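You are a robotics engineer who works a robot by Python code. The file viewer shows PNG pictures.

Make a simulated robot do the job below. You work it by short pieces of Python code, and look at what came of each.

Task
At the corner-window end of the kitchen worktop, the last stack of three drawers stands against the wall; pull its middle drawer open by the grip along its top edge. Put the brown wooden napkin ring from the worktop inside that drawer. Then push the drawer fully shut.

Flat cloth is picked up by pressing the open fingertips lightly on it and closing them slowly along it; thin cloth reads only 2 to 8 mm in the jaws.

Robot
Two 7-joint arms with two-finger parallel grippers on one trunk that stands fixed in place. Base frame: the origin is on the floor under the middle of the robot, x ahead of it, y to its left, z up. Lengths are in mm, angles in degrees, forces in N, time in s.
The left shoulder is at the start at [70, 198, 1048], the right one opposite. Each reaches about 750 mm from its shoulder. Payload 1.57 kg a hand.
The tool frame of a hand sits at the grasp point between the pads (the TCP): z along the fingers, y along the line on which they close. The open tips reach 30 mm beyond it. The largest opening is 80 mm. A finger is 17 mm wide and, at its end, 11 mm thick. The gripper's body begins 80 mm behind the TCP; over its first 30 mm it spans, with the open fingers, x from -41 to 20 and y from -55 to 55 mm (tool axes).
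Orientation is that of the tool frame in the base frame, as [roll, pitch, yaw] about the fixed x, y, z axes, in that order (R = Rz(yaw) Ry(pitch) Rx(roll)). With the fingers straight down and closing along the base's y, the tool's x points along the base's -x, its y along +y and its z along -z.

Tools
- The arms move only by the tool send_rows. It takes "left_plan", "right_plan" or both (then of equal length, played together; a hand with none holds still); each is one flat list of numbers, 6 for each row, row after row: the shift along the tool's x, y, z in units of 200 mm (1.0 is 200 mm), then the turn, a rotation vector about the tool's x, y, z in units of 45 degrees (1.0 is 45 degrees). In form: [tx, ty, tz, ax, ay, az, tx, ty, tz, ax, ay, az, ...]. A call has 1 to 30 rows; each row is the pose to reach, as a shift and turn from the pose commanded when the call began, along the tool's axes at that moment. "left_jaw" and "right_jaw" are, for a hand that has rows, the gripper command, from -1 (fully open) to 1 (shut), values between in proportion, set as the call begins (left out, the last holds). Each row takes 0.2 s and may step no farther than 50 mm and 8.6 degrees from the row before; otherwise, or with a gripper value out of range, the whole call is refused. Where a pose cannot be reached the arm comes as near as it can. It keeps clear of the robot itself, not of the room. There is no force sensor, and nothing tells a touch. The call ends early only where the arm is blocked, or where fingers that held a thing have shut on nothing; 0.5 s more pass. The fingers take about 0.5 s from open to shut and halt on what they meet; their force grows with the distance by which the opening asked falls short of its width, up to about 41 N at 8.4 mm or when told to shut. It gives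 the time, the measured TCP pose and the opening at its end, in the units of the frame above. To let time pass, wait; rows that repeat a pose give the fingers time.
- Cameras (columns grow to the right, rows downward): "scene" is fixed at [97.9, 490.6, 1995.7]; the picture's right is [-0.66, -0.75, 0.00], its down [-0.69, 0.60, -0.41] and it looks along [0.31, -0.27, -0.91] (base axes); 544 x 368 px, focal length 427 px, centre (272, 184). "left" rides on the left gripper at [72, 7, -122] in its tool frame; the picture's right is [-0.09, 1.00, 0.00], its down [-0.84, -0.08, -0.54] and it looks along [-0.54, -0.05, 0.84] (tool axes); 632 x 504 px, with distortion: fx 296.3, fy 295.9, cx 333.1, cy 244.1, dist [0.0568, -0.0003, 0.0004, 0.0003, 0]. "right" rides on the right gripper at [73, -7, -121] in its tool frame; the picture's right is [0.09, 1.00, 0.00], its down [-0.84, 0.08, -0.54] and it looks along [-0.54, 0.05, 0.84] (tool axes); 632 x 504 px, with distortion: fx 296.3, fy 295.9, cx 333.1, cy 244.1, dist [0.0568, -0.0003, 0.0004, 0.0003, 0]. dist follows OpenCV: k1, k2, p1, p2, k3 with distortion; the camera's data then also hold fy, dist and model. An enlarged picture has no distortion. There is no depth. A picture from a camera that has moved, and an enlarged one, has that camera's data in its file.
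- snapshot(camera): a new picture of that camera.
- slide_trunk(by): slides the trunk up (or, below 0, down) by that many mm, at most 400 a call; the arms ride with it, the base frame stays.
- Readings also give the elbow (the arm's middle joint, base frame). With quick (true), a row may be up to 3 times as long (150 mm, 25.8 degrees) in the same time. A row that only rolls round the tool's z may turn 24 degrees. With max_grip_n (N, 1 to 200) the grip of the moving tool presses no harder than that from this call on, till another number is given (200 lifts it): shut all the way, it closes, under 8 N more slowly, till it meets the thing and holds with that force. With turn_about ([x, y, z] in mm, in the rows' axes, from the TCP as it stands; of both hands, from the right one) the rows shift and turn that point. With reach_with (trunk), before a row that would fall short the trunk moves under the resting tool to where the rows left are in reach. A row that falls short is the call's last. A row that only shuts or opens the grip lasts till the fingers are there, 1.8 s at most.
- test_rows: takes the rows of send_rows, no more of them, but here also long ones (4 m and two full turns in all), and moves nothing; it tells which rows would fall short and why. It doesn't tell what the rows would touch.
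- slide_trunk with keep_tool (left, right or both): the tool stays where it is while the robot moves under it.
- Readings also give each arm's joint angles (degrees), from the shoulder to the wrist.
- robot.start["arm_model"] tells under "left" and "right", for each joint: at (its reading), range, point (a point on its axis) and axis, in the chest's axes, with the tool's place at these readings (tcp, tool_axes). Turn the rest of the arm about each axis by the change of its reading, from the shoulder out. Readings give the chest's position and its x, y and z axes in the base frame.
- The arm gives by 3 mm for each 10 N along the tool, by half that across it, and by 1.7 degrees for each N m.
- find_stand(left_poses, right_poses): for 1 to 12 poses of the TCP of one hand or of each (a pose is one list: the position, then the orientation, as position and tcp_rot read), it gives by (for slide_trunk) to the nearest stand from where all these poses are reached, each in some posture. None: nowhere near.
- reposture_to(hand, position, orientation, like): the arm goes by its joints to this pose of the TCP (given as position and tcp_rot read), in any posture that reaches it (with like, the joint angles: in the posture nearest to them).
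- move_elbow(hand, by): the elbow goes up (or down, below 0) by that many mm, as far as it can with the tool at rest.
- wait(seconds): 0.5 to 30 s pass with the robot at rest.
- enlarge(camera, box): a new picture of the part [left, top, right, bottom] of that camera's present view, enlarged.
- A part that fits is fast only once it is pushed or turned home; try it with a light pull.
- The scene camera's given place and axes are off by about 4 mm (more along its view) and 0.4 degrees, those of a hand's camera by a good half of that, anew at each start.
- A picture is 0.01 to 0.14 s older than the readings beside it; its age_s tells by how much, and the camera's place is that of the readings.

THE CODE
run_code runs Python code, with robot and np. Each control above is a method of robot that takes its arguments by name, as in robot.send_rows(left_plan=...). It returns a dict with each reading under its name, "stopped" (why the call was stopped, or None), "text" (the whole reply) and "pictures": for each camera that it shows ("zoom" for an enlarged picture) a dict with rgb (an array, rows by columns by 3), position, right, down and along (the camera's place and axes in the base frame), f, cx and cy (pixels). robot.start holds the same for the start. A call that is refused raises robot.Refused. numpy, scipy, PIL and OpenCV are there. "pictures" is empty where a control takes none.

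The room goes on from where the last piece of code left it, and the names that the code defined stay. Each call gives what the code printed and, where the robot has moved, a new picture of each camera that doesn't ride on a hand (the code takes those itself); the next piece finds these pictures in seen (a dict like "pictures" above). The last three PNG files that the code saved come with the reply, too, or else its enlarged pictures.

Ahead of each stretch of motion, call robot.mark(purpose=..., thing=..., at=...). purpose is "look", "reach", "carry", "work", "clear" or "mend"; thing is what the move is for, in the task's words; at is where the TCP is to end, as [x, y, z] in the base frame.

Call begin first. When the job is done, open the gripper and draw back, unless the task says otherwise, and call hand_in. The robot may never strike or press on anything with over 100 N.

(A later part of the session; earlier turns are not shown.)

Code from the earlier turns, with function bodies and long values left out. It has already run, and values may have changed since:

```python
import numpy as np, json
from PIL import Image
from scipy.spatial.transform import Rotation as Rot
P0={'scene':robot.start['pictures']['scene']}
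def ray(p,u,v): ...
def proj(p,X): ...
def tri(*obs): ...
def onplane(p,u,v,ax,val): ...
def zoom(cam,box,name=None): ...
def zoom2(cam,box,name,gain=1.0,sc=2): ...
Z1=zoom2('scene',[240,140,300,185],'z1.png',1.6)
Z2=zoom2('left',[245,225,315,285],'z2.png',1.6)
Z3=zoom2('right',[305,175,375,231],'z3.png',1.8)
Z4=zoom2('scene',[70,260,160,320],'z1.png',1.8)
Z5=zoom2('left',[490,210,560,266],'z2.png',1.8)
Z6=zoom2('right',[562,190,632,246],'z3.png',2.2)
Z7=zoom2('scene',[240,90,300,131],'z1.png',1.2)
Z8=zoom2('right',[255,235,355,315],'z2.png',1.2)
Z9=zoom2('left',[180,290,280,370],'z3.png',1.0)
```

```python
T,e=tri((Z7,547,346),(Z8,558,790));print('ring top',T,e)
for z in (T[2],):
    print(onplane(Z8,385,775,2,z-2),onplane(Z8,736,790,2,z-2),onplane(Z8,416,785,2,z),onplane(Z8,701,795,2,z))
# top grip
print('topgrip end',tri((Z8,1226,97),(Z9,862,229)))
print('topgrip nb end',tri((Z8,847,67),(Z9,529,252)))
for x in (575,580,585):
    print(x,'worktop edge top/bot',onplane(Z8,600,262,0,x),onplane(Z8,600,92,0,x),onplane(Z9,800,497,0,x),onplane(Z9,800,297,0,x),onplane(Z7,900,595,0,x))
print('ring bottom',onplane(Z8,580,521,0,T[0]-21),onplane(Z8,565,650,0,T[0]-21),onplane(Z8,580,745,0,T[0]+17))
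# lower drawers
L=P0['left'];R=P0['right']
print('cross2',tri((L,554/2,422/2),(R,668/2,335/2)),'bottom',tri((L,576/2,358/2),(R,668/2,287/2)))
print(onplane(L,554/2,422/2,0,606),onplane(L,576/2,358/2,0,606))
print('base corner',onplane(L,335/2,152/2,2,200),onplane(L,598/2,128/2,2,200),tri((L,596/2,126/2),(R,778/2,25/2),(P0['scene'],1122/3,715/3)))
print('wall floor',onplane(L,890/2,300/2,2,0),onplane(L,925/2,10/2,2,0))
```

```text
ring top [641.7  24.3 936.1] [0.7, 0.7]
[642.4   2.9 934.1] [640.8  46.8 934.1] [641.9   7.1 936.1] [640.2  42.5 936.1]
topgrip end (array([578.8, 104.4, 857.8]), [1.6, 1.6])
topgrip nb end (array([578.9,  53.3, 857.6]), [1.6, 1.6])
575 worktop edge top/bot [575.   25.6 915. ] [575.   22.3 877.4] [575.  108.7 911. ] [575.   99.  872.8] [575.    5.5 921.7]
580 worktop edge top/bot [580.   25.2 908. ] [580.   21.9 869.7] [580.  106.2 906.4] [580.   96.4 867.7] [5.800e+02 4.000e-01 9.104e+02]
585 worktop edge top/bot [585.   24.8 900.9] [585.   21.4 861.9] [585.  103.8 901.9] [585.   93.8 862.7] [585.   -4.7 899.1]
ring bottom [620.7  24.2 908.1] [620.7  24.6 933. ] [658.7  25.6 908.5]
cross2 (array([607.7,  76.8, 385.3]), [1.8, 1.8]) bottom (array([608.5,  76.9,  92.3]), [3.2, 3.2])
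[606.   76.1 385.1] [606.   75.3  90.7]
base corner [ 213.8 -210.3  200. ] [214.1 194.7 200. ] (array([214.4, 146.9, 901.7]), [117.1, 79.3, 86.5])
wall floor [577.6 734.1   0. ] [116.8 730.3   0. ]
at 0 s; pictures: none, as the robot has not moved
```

```python
from scipy.optimize import least_squares
AM=robot.start['arm_model']
def fk(hand,q,chest=np.array([1.0,2.4,1048.9])):
    m=AM[hand];Rm=np.eye(3);t=np.zeros(3);pts=[];axs=[]
    for i in range(7):
        p=np.array(m['point'][i]);a=np.array(m['axis'][i]);a=a/np.linalg.norm(a)
        pts.append(Rm@p+t+chest);axs.append(Rm@a)
        Ri=Rot.from_rotvec(a*np.radians(q[i]-m['at'][i])).as_matrix()
        t=t+Rm@(p-Ri@p);Rm=Rm@Ri
    return Rm@np.array(m['tcp'])+t+chest,Rm@np.array(m['tool_axes']).T,np.array(pts),np.array(axs)
def ik(hand,pos,Rt,q0,cz,w=0.02):
    m=AM[hand];lo,hi=np.array(m['range']).T;ch=np.array([1.0,2.4,cz]);q0=np.clip(q0,lo+.01,hi-.01)
    def f(q):
        p,Rr,_,_=fk(hand,q,ch)
        return np.r_[p-pos,np.degrees(Rot.from_matrix(Rr@Rt.T).as_rotvec())*4,w*(q-q0)]
    r=least_squares(f,q0,bounds=(lo,hi))
    return r.x,np.linalg.norm(r.fun[:6])
def Rgrip(yaw,side):
    z=np.array([np.cos(np.radians(yaw)),np.sin(np.radians(yaw)),0]);y=np.array([0,0,side*1.0]);x=np.cross(y,z)
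    return np.c_[x,y,z]
R0=np.diag([-1.,1,-1])
def Rtilt(tilt,yaw):
    return Rot.from_euler('z',yaw,degrees=True).as_matrix()@Rot.from_euler('y',-tilt,degrees=True).as_matrix()@R0
def eul(Rm): return Rot.from_matrix(Rm).as_euler('xyz',degrees=True)
def slerp(Ra,Rb,s): return Ra@Rot.from_rotvec(s*Rot.from_matrix(Ra.T@Rb).as_rotvec()).as_matrix()
def sim(hand,q,wps,cz,n=12,show=True):
    ch=np.array([1.0,2.4,cz]);p,Rm,_,_=fk(hand,q,ch)
    for (p1,R1) in wps:
        p1=np.array(p1,float);em=0
        for s in np.linspace(0,1,n+1)[1:]:
            q,e=ik(hand,p+(p1-p)*s,slerp(Rm,R1,s),q,cz);em=max(em,e)
        pts=fk(hand,q,ch)[2]
        if show: print(p1,'q',q.round(0),'err',round(e,1),round(em,1),'elbow',pts[3].round(0),'wrist',pts[5].round(0))
        p,Rm=p1,R1
    return q
np.set_printoptions(suppress=True,linewidth=200)
for side in (1,-1):
  for cz in (920,):
    Rg=Rgrip(35,side);print('side',side,'cam dir',Rg[:,0].round(2),'rot',np.degrees(Rot.from_matrix(R0.T@Rg).magnitude()))
    sim('right',np.array(AM['right']['at']),[((500,150,670),Rg),((572,200,670),Rg),((272,200,670),Rg),((222,200,670),Rg)],cz)
    print(robot.find_stand(right_poses=[[572,200,670,*eul(Rg)],[272,200,670,*eul(Rg)],[222,200,670,*eul(Rg)]])['text'])
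print('left')
sim('left',np.array(AM['left']['at']),[((590,40,1000),Rtilt(35,-15)),((631,27,936),Rtilt(35,-15)),((600,40,990),Rtilt(35,-15)),((520,300,900),Rtilt(35,10)),((560,380,440),Rtilt(35,30))],920)
```

```text
side 1 cam dir [-0.57  0.82  0.  ] rot 102.31063758959297
[500. 150. 670.] q [   7.   -1.  -35.   85. -164.    2. -103.] err 0.0 0.2 elbow [ 124. -177.  675.] wrist [328.  30. 670.]
[572. 200. 670.] q [  28.  -12.  -36.   54. -164.   -6.  -99.] err 0.0 0.0 elbow [ 203. -129.  719.] wrist [400.  80. 670.]
[272. 200. 670.] q [ -36.   -4.  -47.  102. -164.  -15. -133.] err 0.0 0.0 elbow [ -60. -160.  708.] wrist [100.  80. 670.]
[222. 200. 670.] q [ -42.   -1.  -51.  102. -164.  -22. -137.] err 0.0 0.0 elbow [ -85. -172.  723.] wrist [ 50.  80. 670.]
by: -100.0
side -1 cam dir [ 0.57 -0.82  0.  ] rot 141.88637038453118
[500. 150. 670.] q [ 111.  -23. -137.   94. -164.   68. -128.] err 57.9 57.9 elbow [284. -82. 982.] wrist [311.  59. 729.]
[572. 200. 670.] q [ 101.  -23. -134.   67. -164.   47. -141.] err 63.3 63.3 elbow [291. -81. 944.] wrist [388. 101. 739.]
[272. 200. 670.] q [ 101.  -23. -115.  119. -164.   95. -147.] err 73.2 73.2 elbow [287. -76. 952.] wrist [124.  67. 759.]
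[222. 200. 670.] q [  97.  -23. -111.  123. -164.   99. -151.] err 87.3 87.3 elbow [289. -76. 939.] wrist [ 92.  58. 771.]
by: -100.0
left
[ 590.   40. 1000.] q [ -59.  147.   89.   71.  -84.   74. -155.] err 45.8 45.8 elbow [ 261.  312. 1037.] wrist [ 438.  113. 1144.]
[631.  27. 936.] q [ -66.  147.   86.   72.  -87.   64. -155.] err 57.4 57.4 elbow [ 275.  312. 1011.] wrist [ 468.  112. 1079.]
[600.  40. 990.] q [ -61.  147.   89.   71.  -85.   72. -156.] err 47.7 56.4 elbow [ 265.  312. 1031.] wrist [ 446.  115. 1133.]
[520. 300. 900.] q [ -60.  111.   85.   93.  -97.   83. -147.] err 0.0 33.1 elbow [171. 422. 977.] wrist [ 401.  279. 1072.]
[560. 380. 440.] q [ -66.  147.    6.   84. -117.   13.  -71.] err 122.2 122.2 elbow [273. 333. 982.] wrist [398. 337. 723.]
at 0 s; pictures: scene
```

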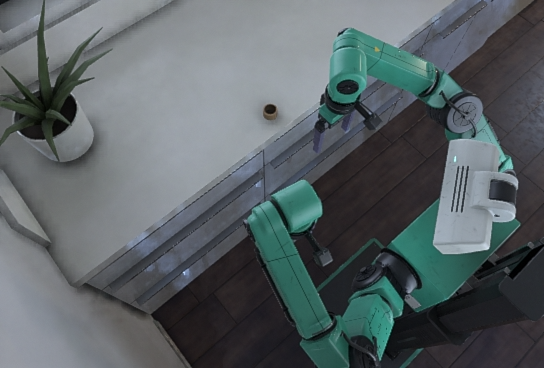

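```python
rng=np.random.default_rng(0)
def sols(hand,pos,Rt,cz,n=60):
    m=AM[hand];lo,hi=np.array(m['range']).T;out=[]
    for k in range(n):
        q0=lo+(hi-lo)*rng.random(7)
        q,e=ik(hand,np.array(pos,float),Rt,q0,cz,w=0.005)
        if e<0.5 and all(np.abs(q-o).max()>18 for o in out): out.append(q)
    out.sort(key=lambda q:fk(hand,q)[2][3][2])
    for q in out:
        pts=fk(hand,q,np.array([1,2.4,cz]))[2]
        print('   ',q.round(0),'margin',np.minimum(q-lo,hi-q).min().round(0),'elbow',pts[3].round(0),'wrist',pts[5].round(0))
    return out
print('pick');sols('left',(631,27,936),Rtilt(35,-15),920,40)
print('place');sols('left',(560,330,440),Rtilt(35,0),920,40)
print('grip+');sols('right',(572,200,670),Rgrip(35,1),920,40)
print('grip-');sols('right',(572,200,670),Rgrip(35,-1),920,40)
print('grip+ open');sols('right',(262,200,670),Rgrip(35,1),920,40);
```

```text
pick
    [  82.   -9.  -28.   61.   23. -103.   20.] margin 12.0 elbow [315. 146. 911.] wrist [ 515.   58. 1108.]
    [  91.    4.  -33.   47. -142.   94. -171.] margin 1.0 elbow [319. 200. 951.] wrist [ 515.   58. 1108.]
    [ 95.  10. -61.  68.  60. -91.  36.] margin 24.0 elbow [318. 218. 954.] wrist [ 515.   58. 1108.]
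    [ 102.   10.  -62.   43. -114.   85. -165.] margin 7.0 elbow [311. 219. 985.] wrist [ 515.   58. 1108.]
    [ 109.   12.  -82.   42.  -96.   79. -164.] margin 8.0 elbow [ 304.  224. 1007.] wrist [ 515.   58. 1108.]
    [115.  16. -94.  70.  89. -74.  42.] margin 39.0 elbow [ 295.  240. 1023.] wrist [ 515.   58. 1108.]
    [ 121.   11. -113.   43.  -66.   68. -165.] margin 7.0 elbow [ 288.  222. 1041.] wrist [ 515.   58. 1108.]
place
    [ 17.  13.  -4.  61.  16. -44.  -4.] margin 36.0 elbow [169. 253. 696.] wrist [440. 330. 612.]
    [  21.    4.   36.   54. -164.   45.  134.] margin 0.0 elbow [179. 233. 697.] wrist [440. 330. 612.]
    [  18.   18.   11.   50. -149.   41.  149.] margin 15.0 elbow [170. 281. 705.] wrist [440. 330. 612.]
    [ 27.  -7.  31.  57.  -2. -47. -30.] margin 16.0 elbow [206. 185. 710.] wrist [439. 330. 612.]
    [ 26.  39. -53.  65.  30. -30.  35.] margin 62.0 elbow [175. 341. 742.] wrist [440. 330. 612.]
    [ 49. -17. 100.  61. 164.  44.  92.] margin 0.0 elbow [253. 154. 755.] wrist [440. 330. 612.]
    [  32.   40.  -47.   45. -114.   26.  172.] margin 0.0 elbow [192. 346. 758.] wrist [440. 330. 612.]
    [ 34.  44. -71.  65.  31. -25.  48.] margin 63.0 elbow [188. 356. 764.] wrist [440. 330. 612.]
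    [ 49.  47. -99.  64.  26. -17.  72.] margin 48.0 elbow [210. 364. 793.] wrist [440. 330. 612.]
    [ 65. -14. 128.  64. 155.  38.  72.] margin 9.0 elbow [286. 162. 799.] wrist [440. 330. 612.]
    [  59.   44. -113.   45.  -66.    8.  172.] margin 0.0 elbow [233. 355. 810.] wrist [440. 330. 612.]
    [  60.   46. -120.   60.   12.  -10.   99.] margin 27.0 elbow [227. 362. 812.] wrist [440. 330. 612.]
    [  65.   43. -131.   54.  -14.   -3.  132.] margin 16.0 elbow [239. 356. 821.] wrist [440. 330. 612.]
    [ 74.  -7. 147.  65. 150.  32.  57.] margin 0.0 elbow [302. 183. 828.] wrist [440. 330. 612.]
grip+
    [ 26. -12. -34.  63. 160.   2. -65.] margin 4.0 elbow [ 196. -128.  715.] wrist [400.  80. 670.]
    [  28.  -12.  -36.   54. -164.   -6.  -99.] margin 0.0 elbow [ 203. -129.  719.] wrist [400.  80. 670.]
    [  32.  -10.  -44.   49. -139.  -12. -115.] margin 13.0 elbow [ 214. -134.  724.] wrist [400.  80. 670.]
    [  43.   -5.  -71.   45.  -99.  -24. -128.] margin 18.0 elbow [ 243. -148.  745.] wrist [400.  80. 670.]
    [ 44.  -2. -69.  69. 130.  27.   0.] margin 21.0 elbow [ 251. -164.  749.] wrist [400.  80. 670.]
    [  58.   -4. -103.   46.  -67.  -36. -125.] margin 19.0 elbow [ 275. -153.  783.] wrist [400.  80. 670.]
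    [  70.   -8. -129.   48.  -45.  -46. -117.] margin 15.0 elbow [ 294. -141.  822.] wrist [400.  80. 670.]
    [  79.  -14. -147.   51.  -30.  -51. -109.] margin 0.0 elbow [ 299. -122.  852.] wrist [400.  80. 670.]
grip-
    [ 27. -12. -36.  65. 150.   4. 127.] margin 11.0 elbow [ 198. -130.  715.] wrist [400.  80. 670.]
    [  28.  -12.  -36.   54. -164.   -6.   81.] margin 0.0 elbow [ 203. -129.  719.] wrist [400.  80. 670.]
    [  35.   -8.  -52.   47. -124.  -16.   58.] margin 15.0 elbow [ 223. -139.  730.] wrist [400.  80. 670.]
    [  42.   -5.  -69.   45. -101.  -23.   52.] margin 18.0 elbow [ 241. -148.  744.] wrist [400.  80. 670.]
    [ 55.  -4. -98.  45. -72. -34.  53.] margin 19.0 elbow [ 270. -154.  775.] wrist [400.  80. 670.]
    [  69.   -7. -127.   48.  -47.  -45.   62.] margin 16.0 elbow [ 293. -143.  818.] wrist [400.  80. 670.]
    [  79.  -14. -147.   51.  -30.  -51.   71.] margin 0.0 elbow [ 299. -122.  852.] wrist [400.  80. 670.]
grip+ open
    [  7.  11. -88. 117. 108.  57. -19.] margin 27.0 elbow [ 100. -218.  671.] wrist [ 90.  80. 670.]
    [ -12.    7.  -74.   93. -107.  -40. -170.] margin 2.0 elbow [  27. -200.  672.] wrist [ 90.  80. 670.]
    [ -24.    3.  -61.   95. -126.  -29. -161.] margin 11.0 elbow [ -20. -186.  685.] wrist [ 90.  80. 670.]
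    [  26.    8. -102.  116.  118.   73.  -12.] margin 28.0 elbow [ 174. -204.  692.] wrist [ 90.  80. 670.]
    [-49. -11. -58. 113.  39.   9.   6.] margin 12.0 elbow [-104. -128.  751.] wrist [ 90.  80. 670.]
    [-52. -13. -58. 110.  21.  11.  21.] margin 10.0 elbow [-108. -118.  761.] wrist [ 90.  80. 670.]
    [-61. -23. -52.  99. -32.  20.  65.] margin 0.0 elbow [-116.  -79.  797.] wrist [ 90.  80. 670.]
    [  70.  -23. -147.  101.  -21. -106. -138.] margin 0.0 elbow [273. -86. 824.] wrist [ 90.  80. 670.]
at 0 s; pictures: none, as the robot has not moved
```

```python
CMD={h:(np.array(robot.start[h+'_position'],float),Rot.from_euler('xyz',robot.start[h+'_tcp_rot'],degrees=True).as_matrix()) for h in('left','right')}
def torows(hand,poses):
    p0,Ra=CMD[hand];out=[]
    for p,Rm in poses:
        out+=list(Ra.T@(np.array(p,float)-p0)/200)+list(np.degrees(Rot.from_matrix(Ra.T@Rm).as_rotvec())/45)
    return [float(v) for v in out]
def test(hand,poses,dz=0):
    r=robot.test_rows(**{hand+'_plan':torows(hand,[(np.array(p,float)+[0,0,dz],Rm) for p,Rm in poses])})
    print(r['text']);return r
Rg=Rgrip(35,1)
r=test('right',[((500,150,670),Rg),((572,200,670),Rg),((400,200,670),Rg),((272,200,670),Rg),((222,200,670),Rg)],150)
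print(r.keys())
Rg=Rgrip(40,1)
r=test('right',[((500,150,670),Rg),((572,220,670),Rg),((400,220,670),Rg),((272,220,670),Rg),((222,220,670),Rg)],150)
Rg=Rgrip(25,1)
r=test('right',[((500,150,670),Rg),((572,200,670),Rg),((400,200,670),Rg),((272,200,670),Rg),((222,200,670),Rg)],150)
```

```text
right hand would fall short: row 1, 2 (row 1: joint 5 at its end (1 is at the shoulder); short by 78.0 mm and 22.0 degrees; another posture of the arm reaches the last pose; with reach_with the robot looks for a place from which the rows are in reach)
dict_keys(['stopped', 'text', 'right hand would fall short', 'pictures'])
every row is in reach
right hand would fall short: row 1, 2, 3, 4, 5 (row 1: the arm would meet the robot's body; short by 52.0 mm and 15.0 degrees; the last pose is in reach with the trunk moved by -50.0 mm; with reach_with the robot looks for a place from which the rows are in reach)
at 0 s; pictures: scene
```

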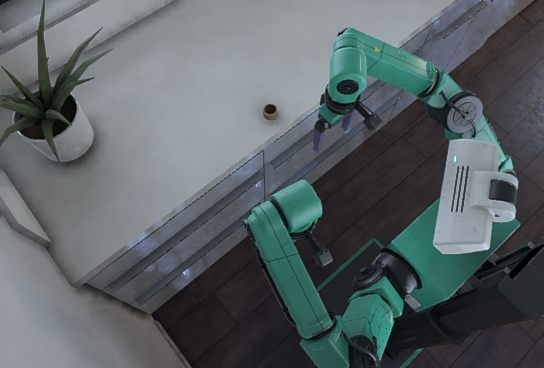

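```python
from PIL import ImageDraw
def overlay(q,name,hands,sc=1):
    im=Image.open(name).convert('RGB');d=ImageDraw.Draw(im)
    for h,qq,ch in hands:
        tcp,Rm,pts,axs=fk(h,qq,ch)
        for i,(p,a) in enumerate(zip(pts,axs)):
            u=proj(q,p);d.ellipse([u[0]-4,u[1]-4,u[0]+4,u[1]+4],fill='red');d.text((u[0]+6,u[1]),str(i+1),fill='yellow')
            d.line([tuple(proj(q,p-a*50)),tuple(proj(q,p+a*50))],fill='orange')
        u=proj(q,tcp);d.ellipse([u[0]-4,u[1]-4,u[0]+4,u[1]+4],fill='cyan')
    im.save(name)
ch=np.array(robot.start['chest position'])
H=[(h,np.array(AM[h]['at']),ch) for h in('left','right')]
A=zoom2('scene',[220,170,440,368],'z1.png',1.3);overlay(A,'z1.png',H)
B=zoom2('scene',[300,20,510,170],'z2.png',1.3);overlay(B,'z2.png',H)
for h in('left',):
    tcp,Rm,pts,axs=fk(h,np.zeros(7),np.zeros(3));print(pts.round(0),axs.round(2),tcp.round(0),Rm.round(2))
```

```text
[[  68.  132.    1.]
 [  68.  197.    1.]
 [  68.  197.  -74.]
 [  96.  197. -249.]
 [  69.  197. -340.]
 [  69.  255. -534.]
 [  69.  255. -589.]] [[ 0. -1. -0.]
 [ 1. -0.  0.]
 [-0. -0.  1.]
 [-0. -1. -0.]
 [-0. -0.  1.]
 [-0. -1. -0.]
 [-0. -0.  1.]] [  69.  255. -744.] [[-1. -0.  0.]
 [-0.  1.  0.]
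 [-0.  0. -1.]]
at 0 s; pictures: z1.png, z2.png
```

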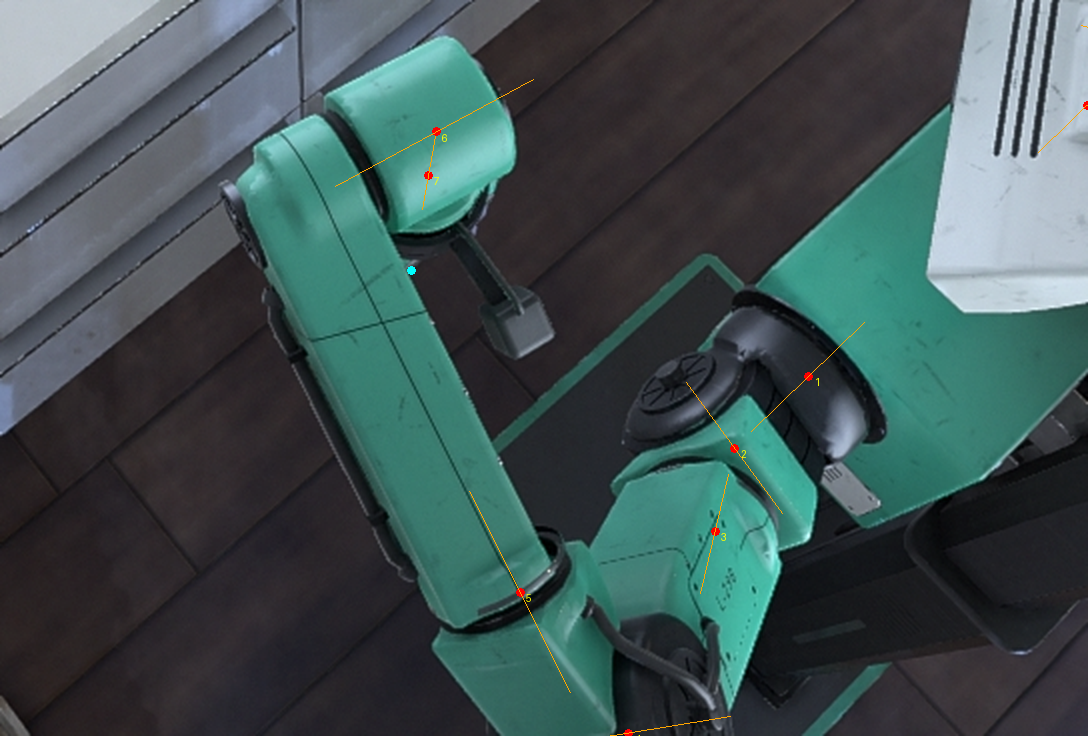

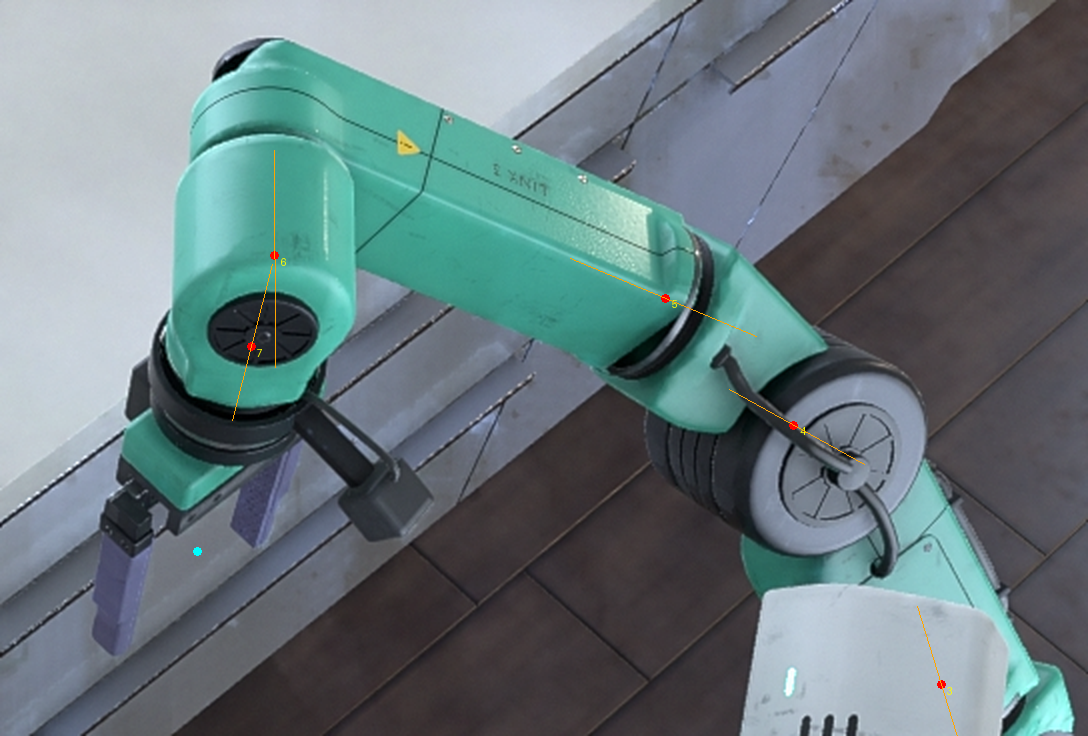

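```python
def spheres(hand,q,ch):
    tcp,Rm,pts,axs=fk(hand,q,ch);S=[]
    for s in np.linspace(0,1,4): S.append((pts[2]-axs[2]*130*s,55,'upper'))
    S.append((pts[3],62,'elbow'));S.append((pts[4]+axs[4]*25,50,'elbow2'))
    for s in np.linspace(0,1,9): S.append((pts[4]-axs[4]*194*s,42,'fore'))
    S+= [(pts[5],45,'wrist'),(pts[6],42,'wrist2')]
    for y in(-35,0,35): S.append((tcp+Rm@[-10,y,-105],33,'body'))
    S.append((tcp+Rm@[78,7 if hand=='left' else -7,-132],25,'cam'))
    return S
def boxd(p,lo,hi):
    d=np.maximum(np.array(lo)-p,p-np.array(hi));return np.linalg.norm(np.maximum(d,0))+min(d.max(),0)
def obstacles(op,floor=410,side=640):
    return {'front':((605-op,79,385),(625-op,725,675)),'grip':((580-op,104,663),(605-op,700,675)),
     'top':((605,-900,678),(1200,745,868)),'worktop':((579,-900,857),(1200,745,907)),'wall':((-900,745,0),(1200,900,2500)),
     'sideR':((625-op,90,400),(1000,115,side)),'sideL':((625-op,690,400),(1000,715,side)),'floor':((625-op,90,380),(1000,715,floor)),
     'nb':((605,-900,0),(1200,79,868)),'nbgrip':((580,-900,663),(605,53,675))}
def clear(hand,q,ch,O):
    return min((round(boxd(p,*b)-r),n,k) for p,r,n in spheres(hand,q,ch) for k,b in O.items())
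fam={'nat':([49,47,-99,64,26,-17,72],0),'natup':([65,43,-135,60,12,-10,110],0),'flip':([59,44,-113,45,-80,8,-170],0),'camtop':([62,44,-125,45,-66,8,0],180)}
Rz=lambda a:Rot.from_euler('z',a,degrees=True).as_matrix()
for op in (300,350):
  O=obstacles(op)
  for name,(q0,roll) in fam.items():
    res=[]
    for x in (480,520,560,600):
      for y in (230,300,370,440):
        for yaw in (-40,-20,0,20,40):
            q,e=ik('left',np.array([x,y,440.]),Rtilt(33,yaw)@Rz(roll),np.array(q0,float),900)
            if e<0.5: res.append((clear('left',q,np.array([1,2.4,900]),O),x,y,yaw,q.round(0).tolist()))
    res.sort(reverse=True)
    print(op,name,len(res))
    for r in res[:4]: print('   ',r)
```

```text
300 nat 69
    ((10, 'fore', 'front'), 600, 230, -40, [65.0, 26.0, -141.0, 31.0, 14.0, 29.0, 87.0])
    ((1, 'fore', 'front'), 600, 230, -20, [64.0, 35.0, -114.0, 62.0, 61.0, -15.0, 36.0])
    ((-1, 'fore', 'front'), 560, 230, -40, [72.0, 38.0, -138.0, 58.0, 14.0, 15.0, 79.0])
    ((-6, 'fore', 'front'), 600, 300, -20, [53.0, 38.0, -86.0, 54.0, 79.0, -25.0, -3.0])
300 natup 68
    ((16, 'fore', 'front'), 600, 230, 0, [76.0, 27.0, -143.0, 62.0, 31.0, -15.0, 106.0])
    ((14, 'fore', 'front'), 600, 230, -20, [72.0, 30.0, -142.0, 51.0, 11.0, 6.0, 105.0])
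    ((12, 'fore', 'front'), 600, 300, 0, [75.0, 32.0, -147.0, 55.0, 24.0, -4.0, 112.0])
    ((11, 'fore', 'front'), 600, 300, 40, [66.0, 25.0, -123.0, 51.0, 50.0, -42.0, 107.0])
300 flip 40
    ((58, 'fore', 'front'), 560, 300, 40, [74.0, 29.0, -123.0, 48.0, -117.0, 41.0, -90.0])
    ((49, 'fore', 'front'), 560, 370, 40, [72.0, 35.0, -124.0, 43.0, -108.0, 33.0, -103.0])
    ((47, 'fore', 'front'), 600, 300, 20, [70.0, 28.0, -122.0, 35.0, -95.0, 24.0, -131.0])
    ((40, 'fore', 'front'), 600, 230, 0, [69.0, 28.0, -119.0, 41.0, -89.0, 19.0, -154.0])
300 camtop 68
    ((62, 'fore', 'front'), 560, 370, 40, [78.0, 30.0, -144.0, 42.0, -92.0, 27.0, 79.0])
    ((57, 'fore', 'top'), 600, 300, 20, [74.0, 25.0, -140.0, 35.0, -79.0, 20.0, 48.0])
    ((57, 'fore', 'top'), 560, 300, 40, [80.0, 23.0, -141.0, 47.0, -103.0, 34.0, 93.0])
    ((49, 'fore', 'front'), 560, 300, 20, [75.0, 36.0, -124.0, 55.0, -118.0, 28.0, 72.0])
350 nat 69
    ((42, 'elbow2', 'front'), 600, 230, -40, [65.0, 26.0, -141.0, 31.0, 14.0, 29.0, 87.0])
    ((40, 'fore', 'front'), 560, 230, -40, [72.0, 38.0, -138.0, 58.0, 14.0, 15.0, 79.0])
    ((35, 'elbow2', 'front'), 600, 230, -20, [64.0, 35.0, -114.0, 62.0, 61.0, -15.0, 36.0])
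    ((26, 'fore', 'front'), 560, 300, -40, [66.0, 41.0, -133.0, 44.0, 9.0, 28.0, 79.0])
350 natup 68
    ((56, 'fore', 'front'), 600, 230, -20, [72.0, 30.0, -142.0, 51.0, 11.0, 6.0, 105.0])
    ((54, 'fore', 'front'), 600, 300, 0, [75.0, 32.0, -147.0, 55.0, 24.0, -4.0, 112.0])
    ((51, 'fore', 'front'), 600, 370, 20, [73.0, 32.0, -144.0, 52.0, 50.0, -14.0, 100.0])
    ((51, 'fore', 'front'), 600, 300, 20, [72.0, 31.0, -135.0, 59.0, 42.0, -26.0, 104.0])
350 flip 40
    ((67, 'fore', 'top'), 560, 370, 40, [72.0, 35.0, -124.0, 43.0, -108.0, 33.0, -103.0])
    ((67, 'fore', 'front'), 520, 440, -20, [74.0, 40.0, -147.0, 34.0, -163.0, -31.0, -82.0])
    ((66, 'elbow2', 'front'), 520, 300, 40, [70.0, 39.0, -112.0, 66.0, -133.0, 48.0, -83.0])
    ((65, 'elbow2', 'front'), 560, 300, 20, [70.0, 39.0, -112.0, 56.0, -123.0, 31.0, -112.0])
350 camtop 68
    ((74, 'fore', 'front'), 520, 370, 40, [75.0, 43.0, -124.0, 60.0, -124.0, 37.0, 91.0])
    ((73, 'cam', 'top'), 560, 370, 20, [78.0, 37.0, -143.0, 47.0, -82.0, 13.0, 48.0])
    ((73, 'cam', 'top'), 560, 300, 20, [75.0, 36.0, -124.0, 55.0, -118.0, 28.0, 72.0])
    ((70, 'fore', 'front'), 520, 440, 40, [77.0, 44.0, -136.0, 49.0, -103.0, 23.0, 75.0])
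at 0 s; pictures: none, as the robot has not moved
```

```python
from scipy.interpolate import CubicSpline
from scipy.spatial.transform import RotationSpline
def path(hand,wps,step=40,astep=7.5,ease=True,n=None,start=None):
    # smooth path through waypoints, sampled with gentle start and end
    P=[start or CMD[hand]]+[(np.array(p,float),Rm) for p,Rm in wps]
    d=[max(np.linalg.norm(b[0]-a[0])/step,np.degrees(Rot.from_matrix(a[1].T@b[1]).magnitude())/astep,1e-3) for a,b in zip(P,P[1:])]
    t=np.r_[0,np.cumsum(d)]
    cs=CubicSpline(t,np.array([p for p,_ in P]),bc_type='natural');rs=RotationSpline(t,Rot.from_matrix(np.array([r for _,r in P])))
    tt=np.linspace(0,t[-1],400);pp=cs(tt);rr=rs(tt)
    ds=np.maximum(np.linalg.norm(np.diff(pp,axis=0),axis=1)/step,np.degrees((rr[:-1].inv()*rr[1:]).magnitude())/astep)
    s=np.r_[0,np.cumsum(ds)]
    if n is None: n=int(np.ceil(s[-1]+(1.6 if ease else 0)))
    w=np.ones(n)
    if ease and n>=4: w[0]=w[-1]=0.4;w[1]=w[-2]=0.8
    elif ease and n==3: w[0]=w[-1]=0.6
    u=np.interp(np.cumsum(w)/w.sum()*s[-1],s,tt)
    return [(cs(x),rs(x).as_matrix()) for x in u]
ch9=np.array([1,2.4,900.])
for yaw in (36,38,40,42,45):
    Rg=Rgrip(yaw,1);G=np.array([573,220,670.]);pre=G-Rg[:,2]*70
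    for nm,w in (('straight',[(pre,Rg)]),):
        ps=path('right',w);print(yaw,nm,len(ps),end=' ')
        test('right',ps+[(G,Rg),(G-[340,0,0],Rg),(G,Rg),(pre,Rg)],150)
Rg=Rgrip(40,1);G=np.array([573,220,670.]);pre=G-Rg[:,2]*70
qg,e=ik('right',pre,Rg,np.array([35,0,-70,70,-105,-24,-135.]),900);print(qg.round(0),e)
q0=np.array(AM['right']['at'])
for s in np.linspace(0,1,9):
    q=q0+(qg-q0)*s;p,Rm,pts,_=fk('right',q,ch9);print(p.round(0),Rm[:,2].round(2),clear('right',q,ch9,obstacles(0)))
```

```text
36 straight 16 right hand would fall short: row 1, 2, 3 (row 1: joint 3, 6 at its end (1 is at the shoulder); short by 113.0 mm and 2.0 degrees; another posture of the arm reaches the last pose; with reach_with the robot looks for a place from which the rows are in reach)
38 straight 16 right hand would fall short: row 1, 2, 3 (row 1: joint 3, 6 at its end (1 is at the shoulder); short by 114.0 mm and 2.0 degrees; another posture of the arm reaches the last pose; with reach_with the robot looks for a place from which the rows are in reach)
40 straight 15 right hand would fall short: row 1, 2 (row 1: joint 3, 6 at its end (1 is at the shoulder); short by 112.0 mm and 2.0 degrees; another posture of the arm reaches the last pose; with reach_with the robot looks for a place from which the rows are in reach)
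42 straight 15 right hand would fall short: row 1, 2 (row 1: joint 3, 6 at its end (1 is at the shoulder); short by 113.0 mm and 2.0 degrees; another posture of the arm reaches the last pose; with reach_with the robot looks for a place from which the rows are in reach)
45 straight 15 right hand would fall short: row 1, 2 (row 1: joint 3, 6 at its end (1 is at the shoulder); short by 113.0 mm and 2.0 degrees; another posture of the arm reaches the last pose; with reach_with the robot looks for a place from which the rows are in reach)
[  29.    6.  -62.   71.  -92.  -16. -148.] 0.016407953153103755
[ 384.   55. 1014.] [ 0.  0. -1.] (249, 'body', 'worktop')
[434.  99. 936.] [-0.    0.18 -0.98] (150, 'body', 'worktop')
[463. 146. 864.] [-0.    0.38 -0.93] (77, 'body', 'worktop')
[477. 191. 806.] [ 0.02  0.57 -0.82] (56, 'body', 'worktop')
[485. 228. 764.] [ 0.07  0.75 -0.66] (62, 'body', 'worktop')
[492. 249. 735.] [ 0.18  0.87 -0.47] (73, 'body', 'worktop')
[503. 250. 715.] [ 0.35  0.9  -0.27] (78, 'body', 'grip')
[514. 225. 695.] [ 0.56  0.82 -0.11] (84, 'body', 'grip')
[519. 175. 670.] [0.77 0.64 0.  ] (102, 'body', 'grip')
at 0 s; pictures: scene
```

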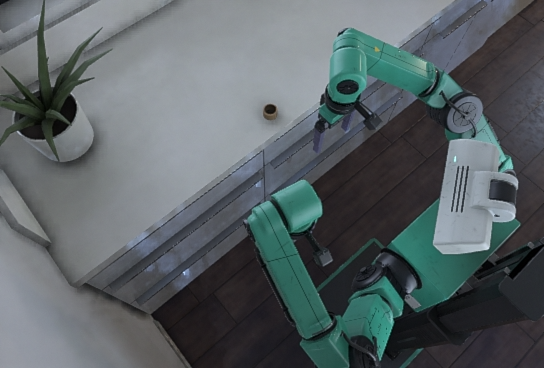

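```python
robot.mark(purpose='reach',thing='grip along the top edge of the middle drawer',at=[573,220,670])
r=robot.slide_trunk(by=-150);print(r['text'])
def sync(r):
    global last
    last=r
    for h in('left','right'):
        CMD[h]=(np.array(r[h+'_position'],float),Rot.from_euler('xyz',r[h+'_tcp_rot'],degrees=True).as_matrix())
sync(r)
for yaw in (34,36,38,40,42,45):
    Rg=Rgrip(yaw,1);G=np.array([573,220,670.]);pre=G-Rg[:,2]*70
    for nm,w in (('straight',[(pre,Rg)]),):
        ps=path('right',w);print(yaw,nm,len(ps),end=' ')
        test('right',ps+[(G,Rg),(G-[340,0,0],Rg),(G,Rg),(pre,Rg)])
```

```text
t: 2.4
left_position: [258.4, 292.8, 996.1]
left_tcp_rot: [-180.0, 0.0, -179.9]
left_gripper_width: 80.0
left_joint angles: [25.5, 132.8, 7.3, 97.4, -41.8, 115.3, -168.6]
left_elbow: [22.1, 381.4, 1066.3]
right_position: [386.1, 54.8, 1011.0]
right_tcp_rot: [-179.9, -0.1, 180.0]
right_gripper_width: 79.9
right_joint angles: [140.0, -5.3, -111.1, 37.5, -39.3, 115.2, -135.2]
right_elbow: [236.7, -151.6, 1080.0]
trunk travel left (down, up): [-472.0, 468.0]
chest position: [0.5, 1.5, 898.8]
chest axes: [[1.0, 0.0, -0.0015], [0.0, 1.0, -0.0011], [0.0015, 0.0011, 1.0]]
34 straight 16 every row is in reach
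36 straight 16 every row is in reach
38 straight 16 every row is in reach
40 straight 15 every row is in reach
42 straight 15 every row is in reach
45 straight 15 every row is in reach
at 2 s; pictures: scene
```

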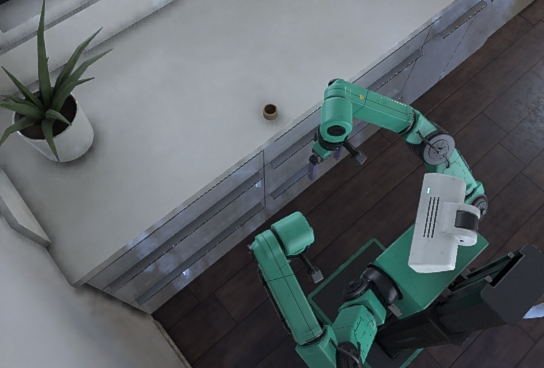

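```python
P1={c:robot.snapshot(camera=c)['pictures'][c] for c in('left','right')}
def zoomat(cam,X,half,name,gain=1.5):
    p=robot.snapshot(camera=cam)['pictures'][cam];u=proj(p,X);h,w=p['rgb'].shape[:2];hv=half*h/w
    u=np.clip(u,[half,hv],[w-half,h-hv])
    return zoom2(cam,[int(u[0]-half),int(u[1]-hv),int(u[0]+half),int(u[1]+hv)],name,gain)
Y2=zoomat('left',[590,90,672],40,'z2.png',1.6)
Y3=zoomat('right',[590,90,672],40,'z3.png',1.8)
print(proj(Y2,[579.9,104,675.5]),proj(Y3,[579.9,104,675.5]))
Image.fromarray(P1['left']['rgb']).rotate(180).resize((1264,1008),Image.LANCZOS).save('left.png')
```

```text
[719.44803479 460.59565264] [771.46705207 468.28026269]
at 2 s; pictures: z2.png, z3.png, left.png
```

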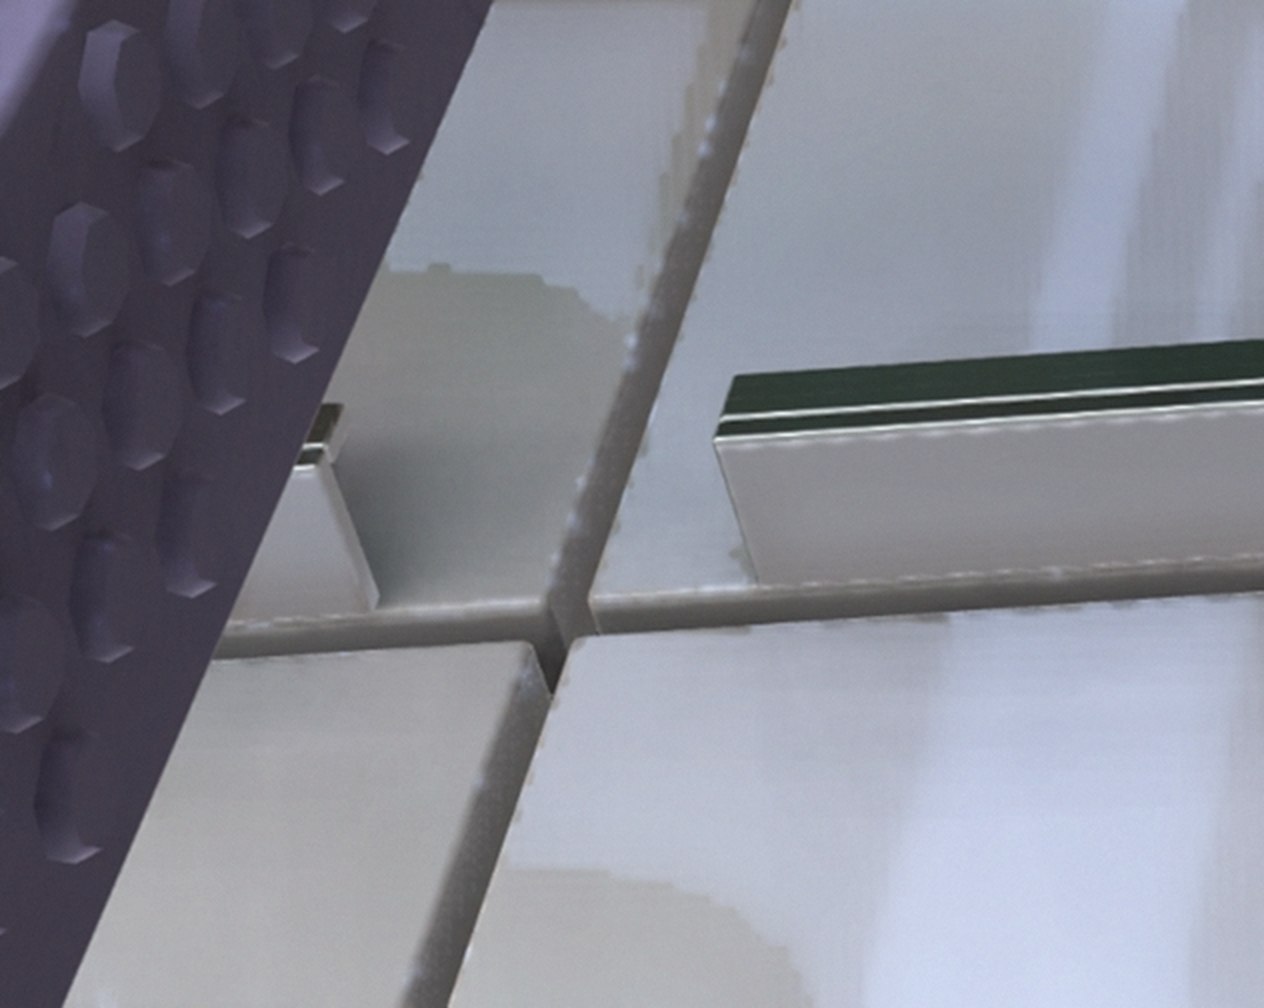

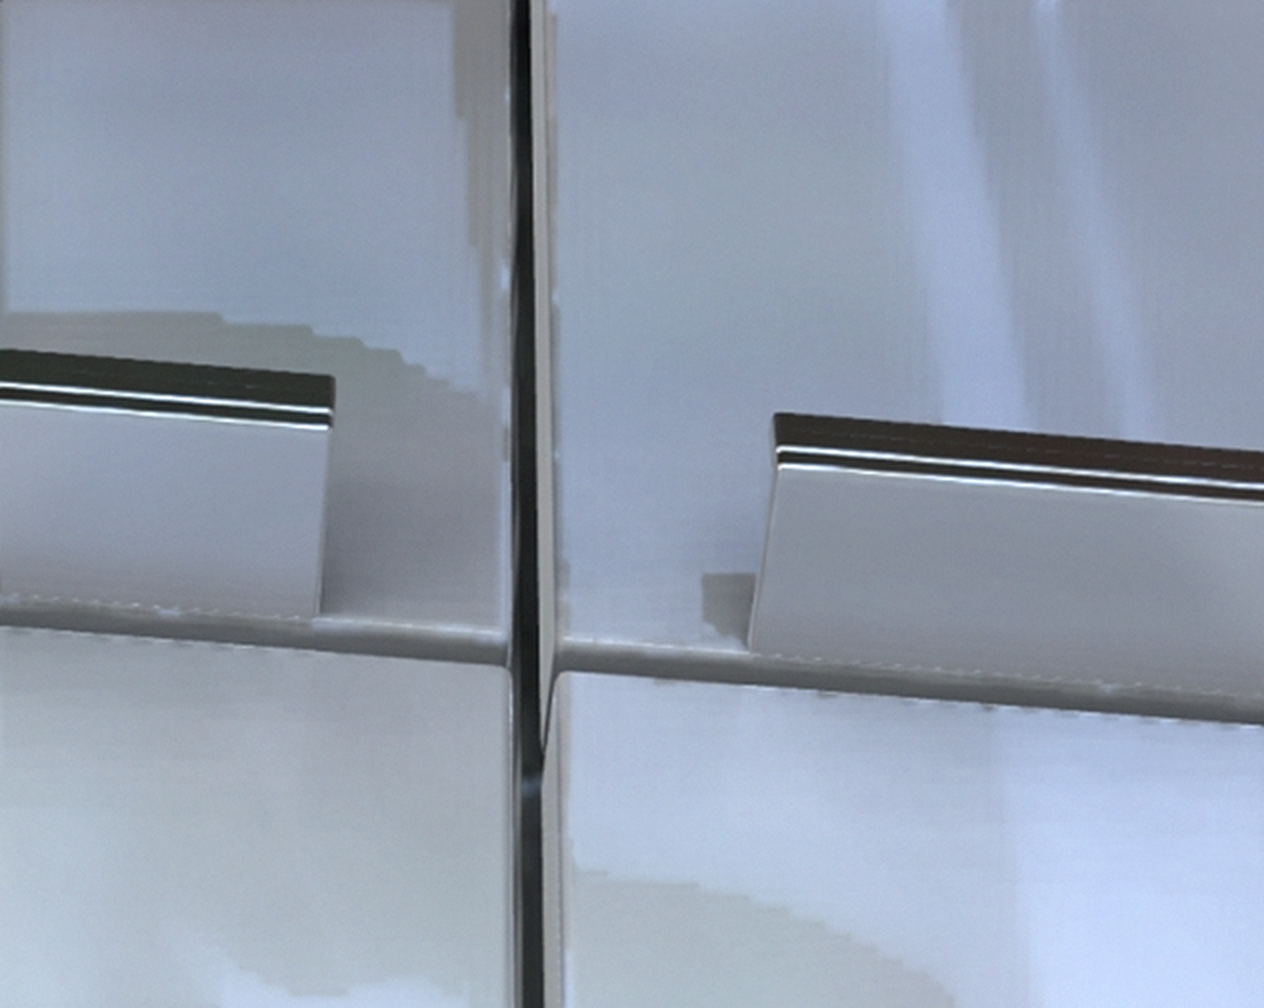

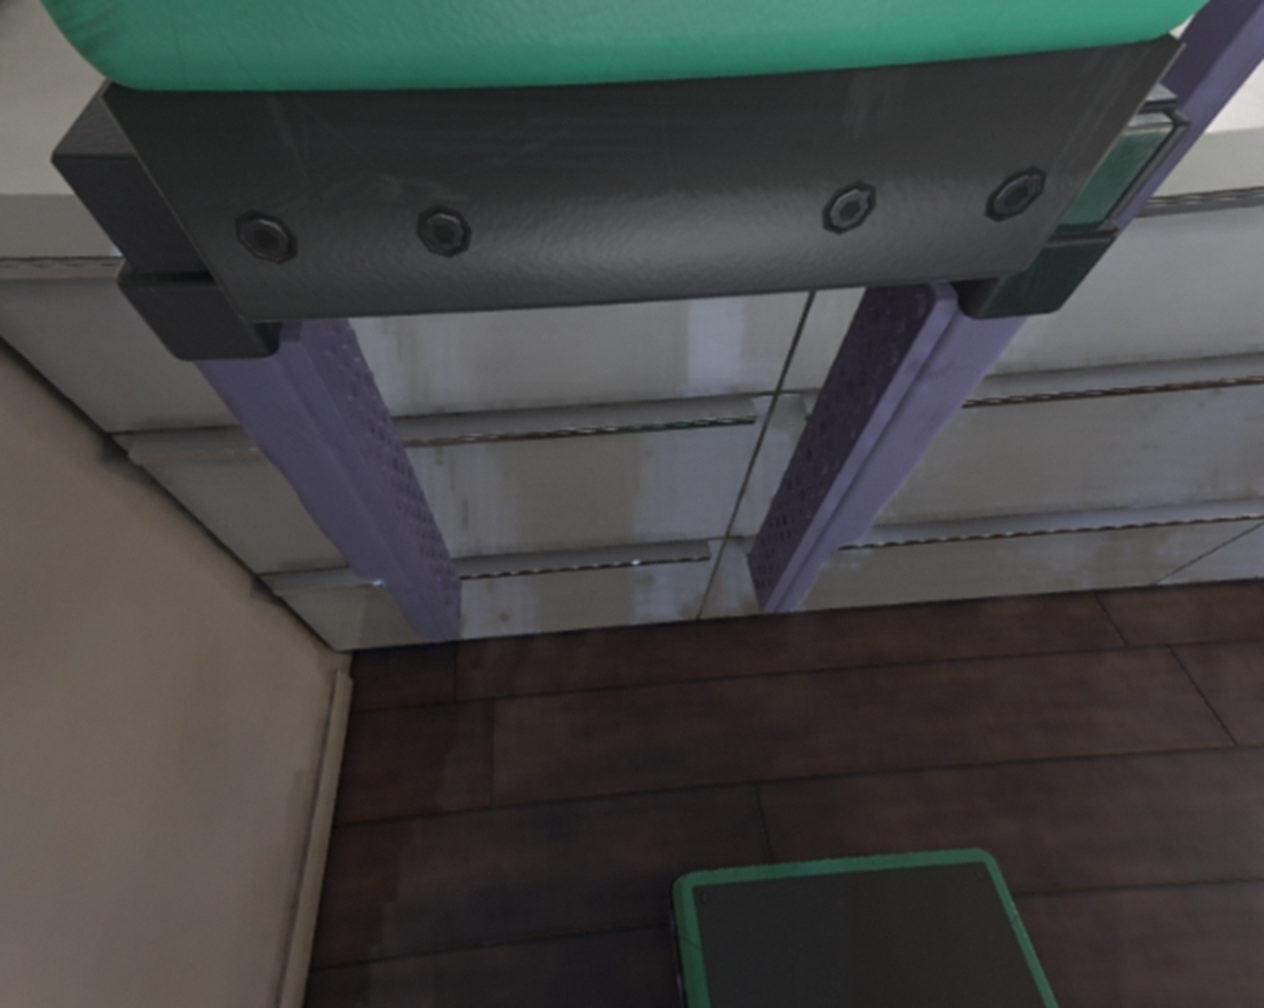

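```python
print(tri((Y2,714,440),(Y3,777,468),(Z2,413,479),(Z3,769,430)))
def send(hand,poses,jaw=None,**kw):
    a={hand+'_plan':torows(hand,poses)}
    if jaw is not None: a[hand+'_jaw']=jaw
    r=robot.send_rows(**a,**kw)
    global last;last=r
    print(r['text'])
    meas=np.array(r[hand+'_position'],float)
    if r['stopped'] is None and np.linalg.norm(meas-poses[-1][0])<15: CMD[hand]=(np.array(poses[-1][0],float),poses[-1][1])
    else:
        print('!! resync');CMD[hand]=(meas,Rot.from_euler('xyz',r[hand+'_tcp_rot'],degrees=True).as_matrix())
    return r
Rg=Rgrip(36,1);G=np.array([573,215,670.]);pre=G-Rg[:,2]*65
robot.mark(purpose='reach',thing='grip along the top edge of the middle drawer',at=G.tolist())
r=send('right',path('right',[(pre,Rg)]),jaw=0.0)
P2={c:robot.snapshot(camera=c)['pictures'][c] for c in('left','right')}
Image.fromarray(P2['left']['rgb']).resize((1264,1008),Image.LANCZOS).save('left.png')
Image.fromarray(np.clip(P2['right']['rgb']*1.5,0,255).astype(np.uint8)).resize((1264,1008),Image.LANCZOS).save('right.png')
print(pre,eul(Rg))
```

```text
(array([579.8, 103.9, 674.4]), [2.0, 0.9, 1.1, 2.2])
t: 7.5
left_position: [259.3, 294.6, 994.5]
left_tcp_rot: [-179.9, -0.1, -179.9]
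left_gripper_width: 80.0
left_joint angles: [25.6, 133.0, 7.0, 97.4, -41.7, 115.2, -168.8]
left_elbow: [19.4, 375.3, 1066.1]
right_position: [520.2, 176.4, 670.6]
right_tcp_rot: [90.0, -0.1, 126.2]
right_gripper_width: 40.0
right_joint angles: [83.8, -1.5, -137.6, 77.4, -33.3, -60.7, -122.1]
right_elbow: [316.0, -174.0, 849.7]
right joints allow a turn about the tool's z of: [330.0, -50.0]
trunk travel left (down, up): [-472.0, 468.0]
chest position: [0.9, 1.6, 898.5]
chest axes: [[1.0, 0.0, -0.0019], [0.0, 1.0, -0.0012], [0.0019, 0.0012, 1.0]]
[520.41389537 176.7939586  670.        ] [ 90.   0. 126.]
at 7 s; pictures: scene, left.png, right.png
```

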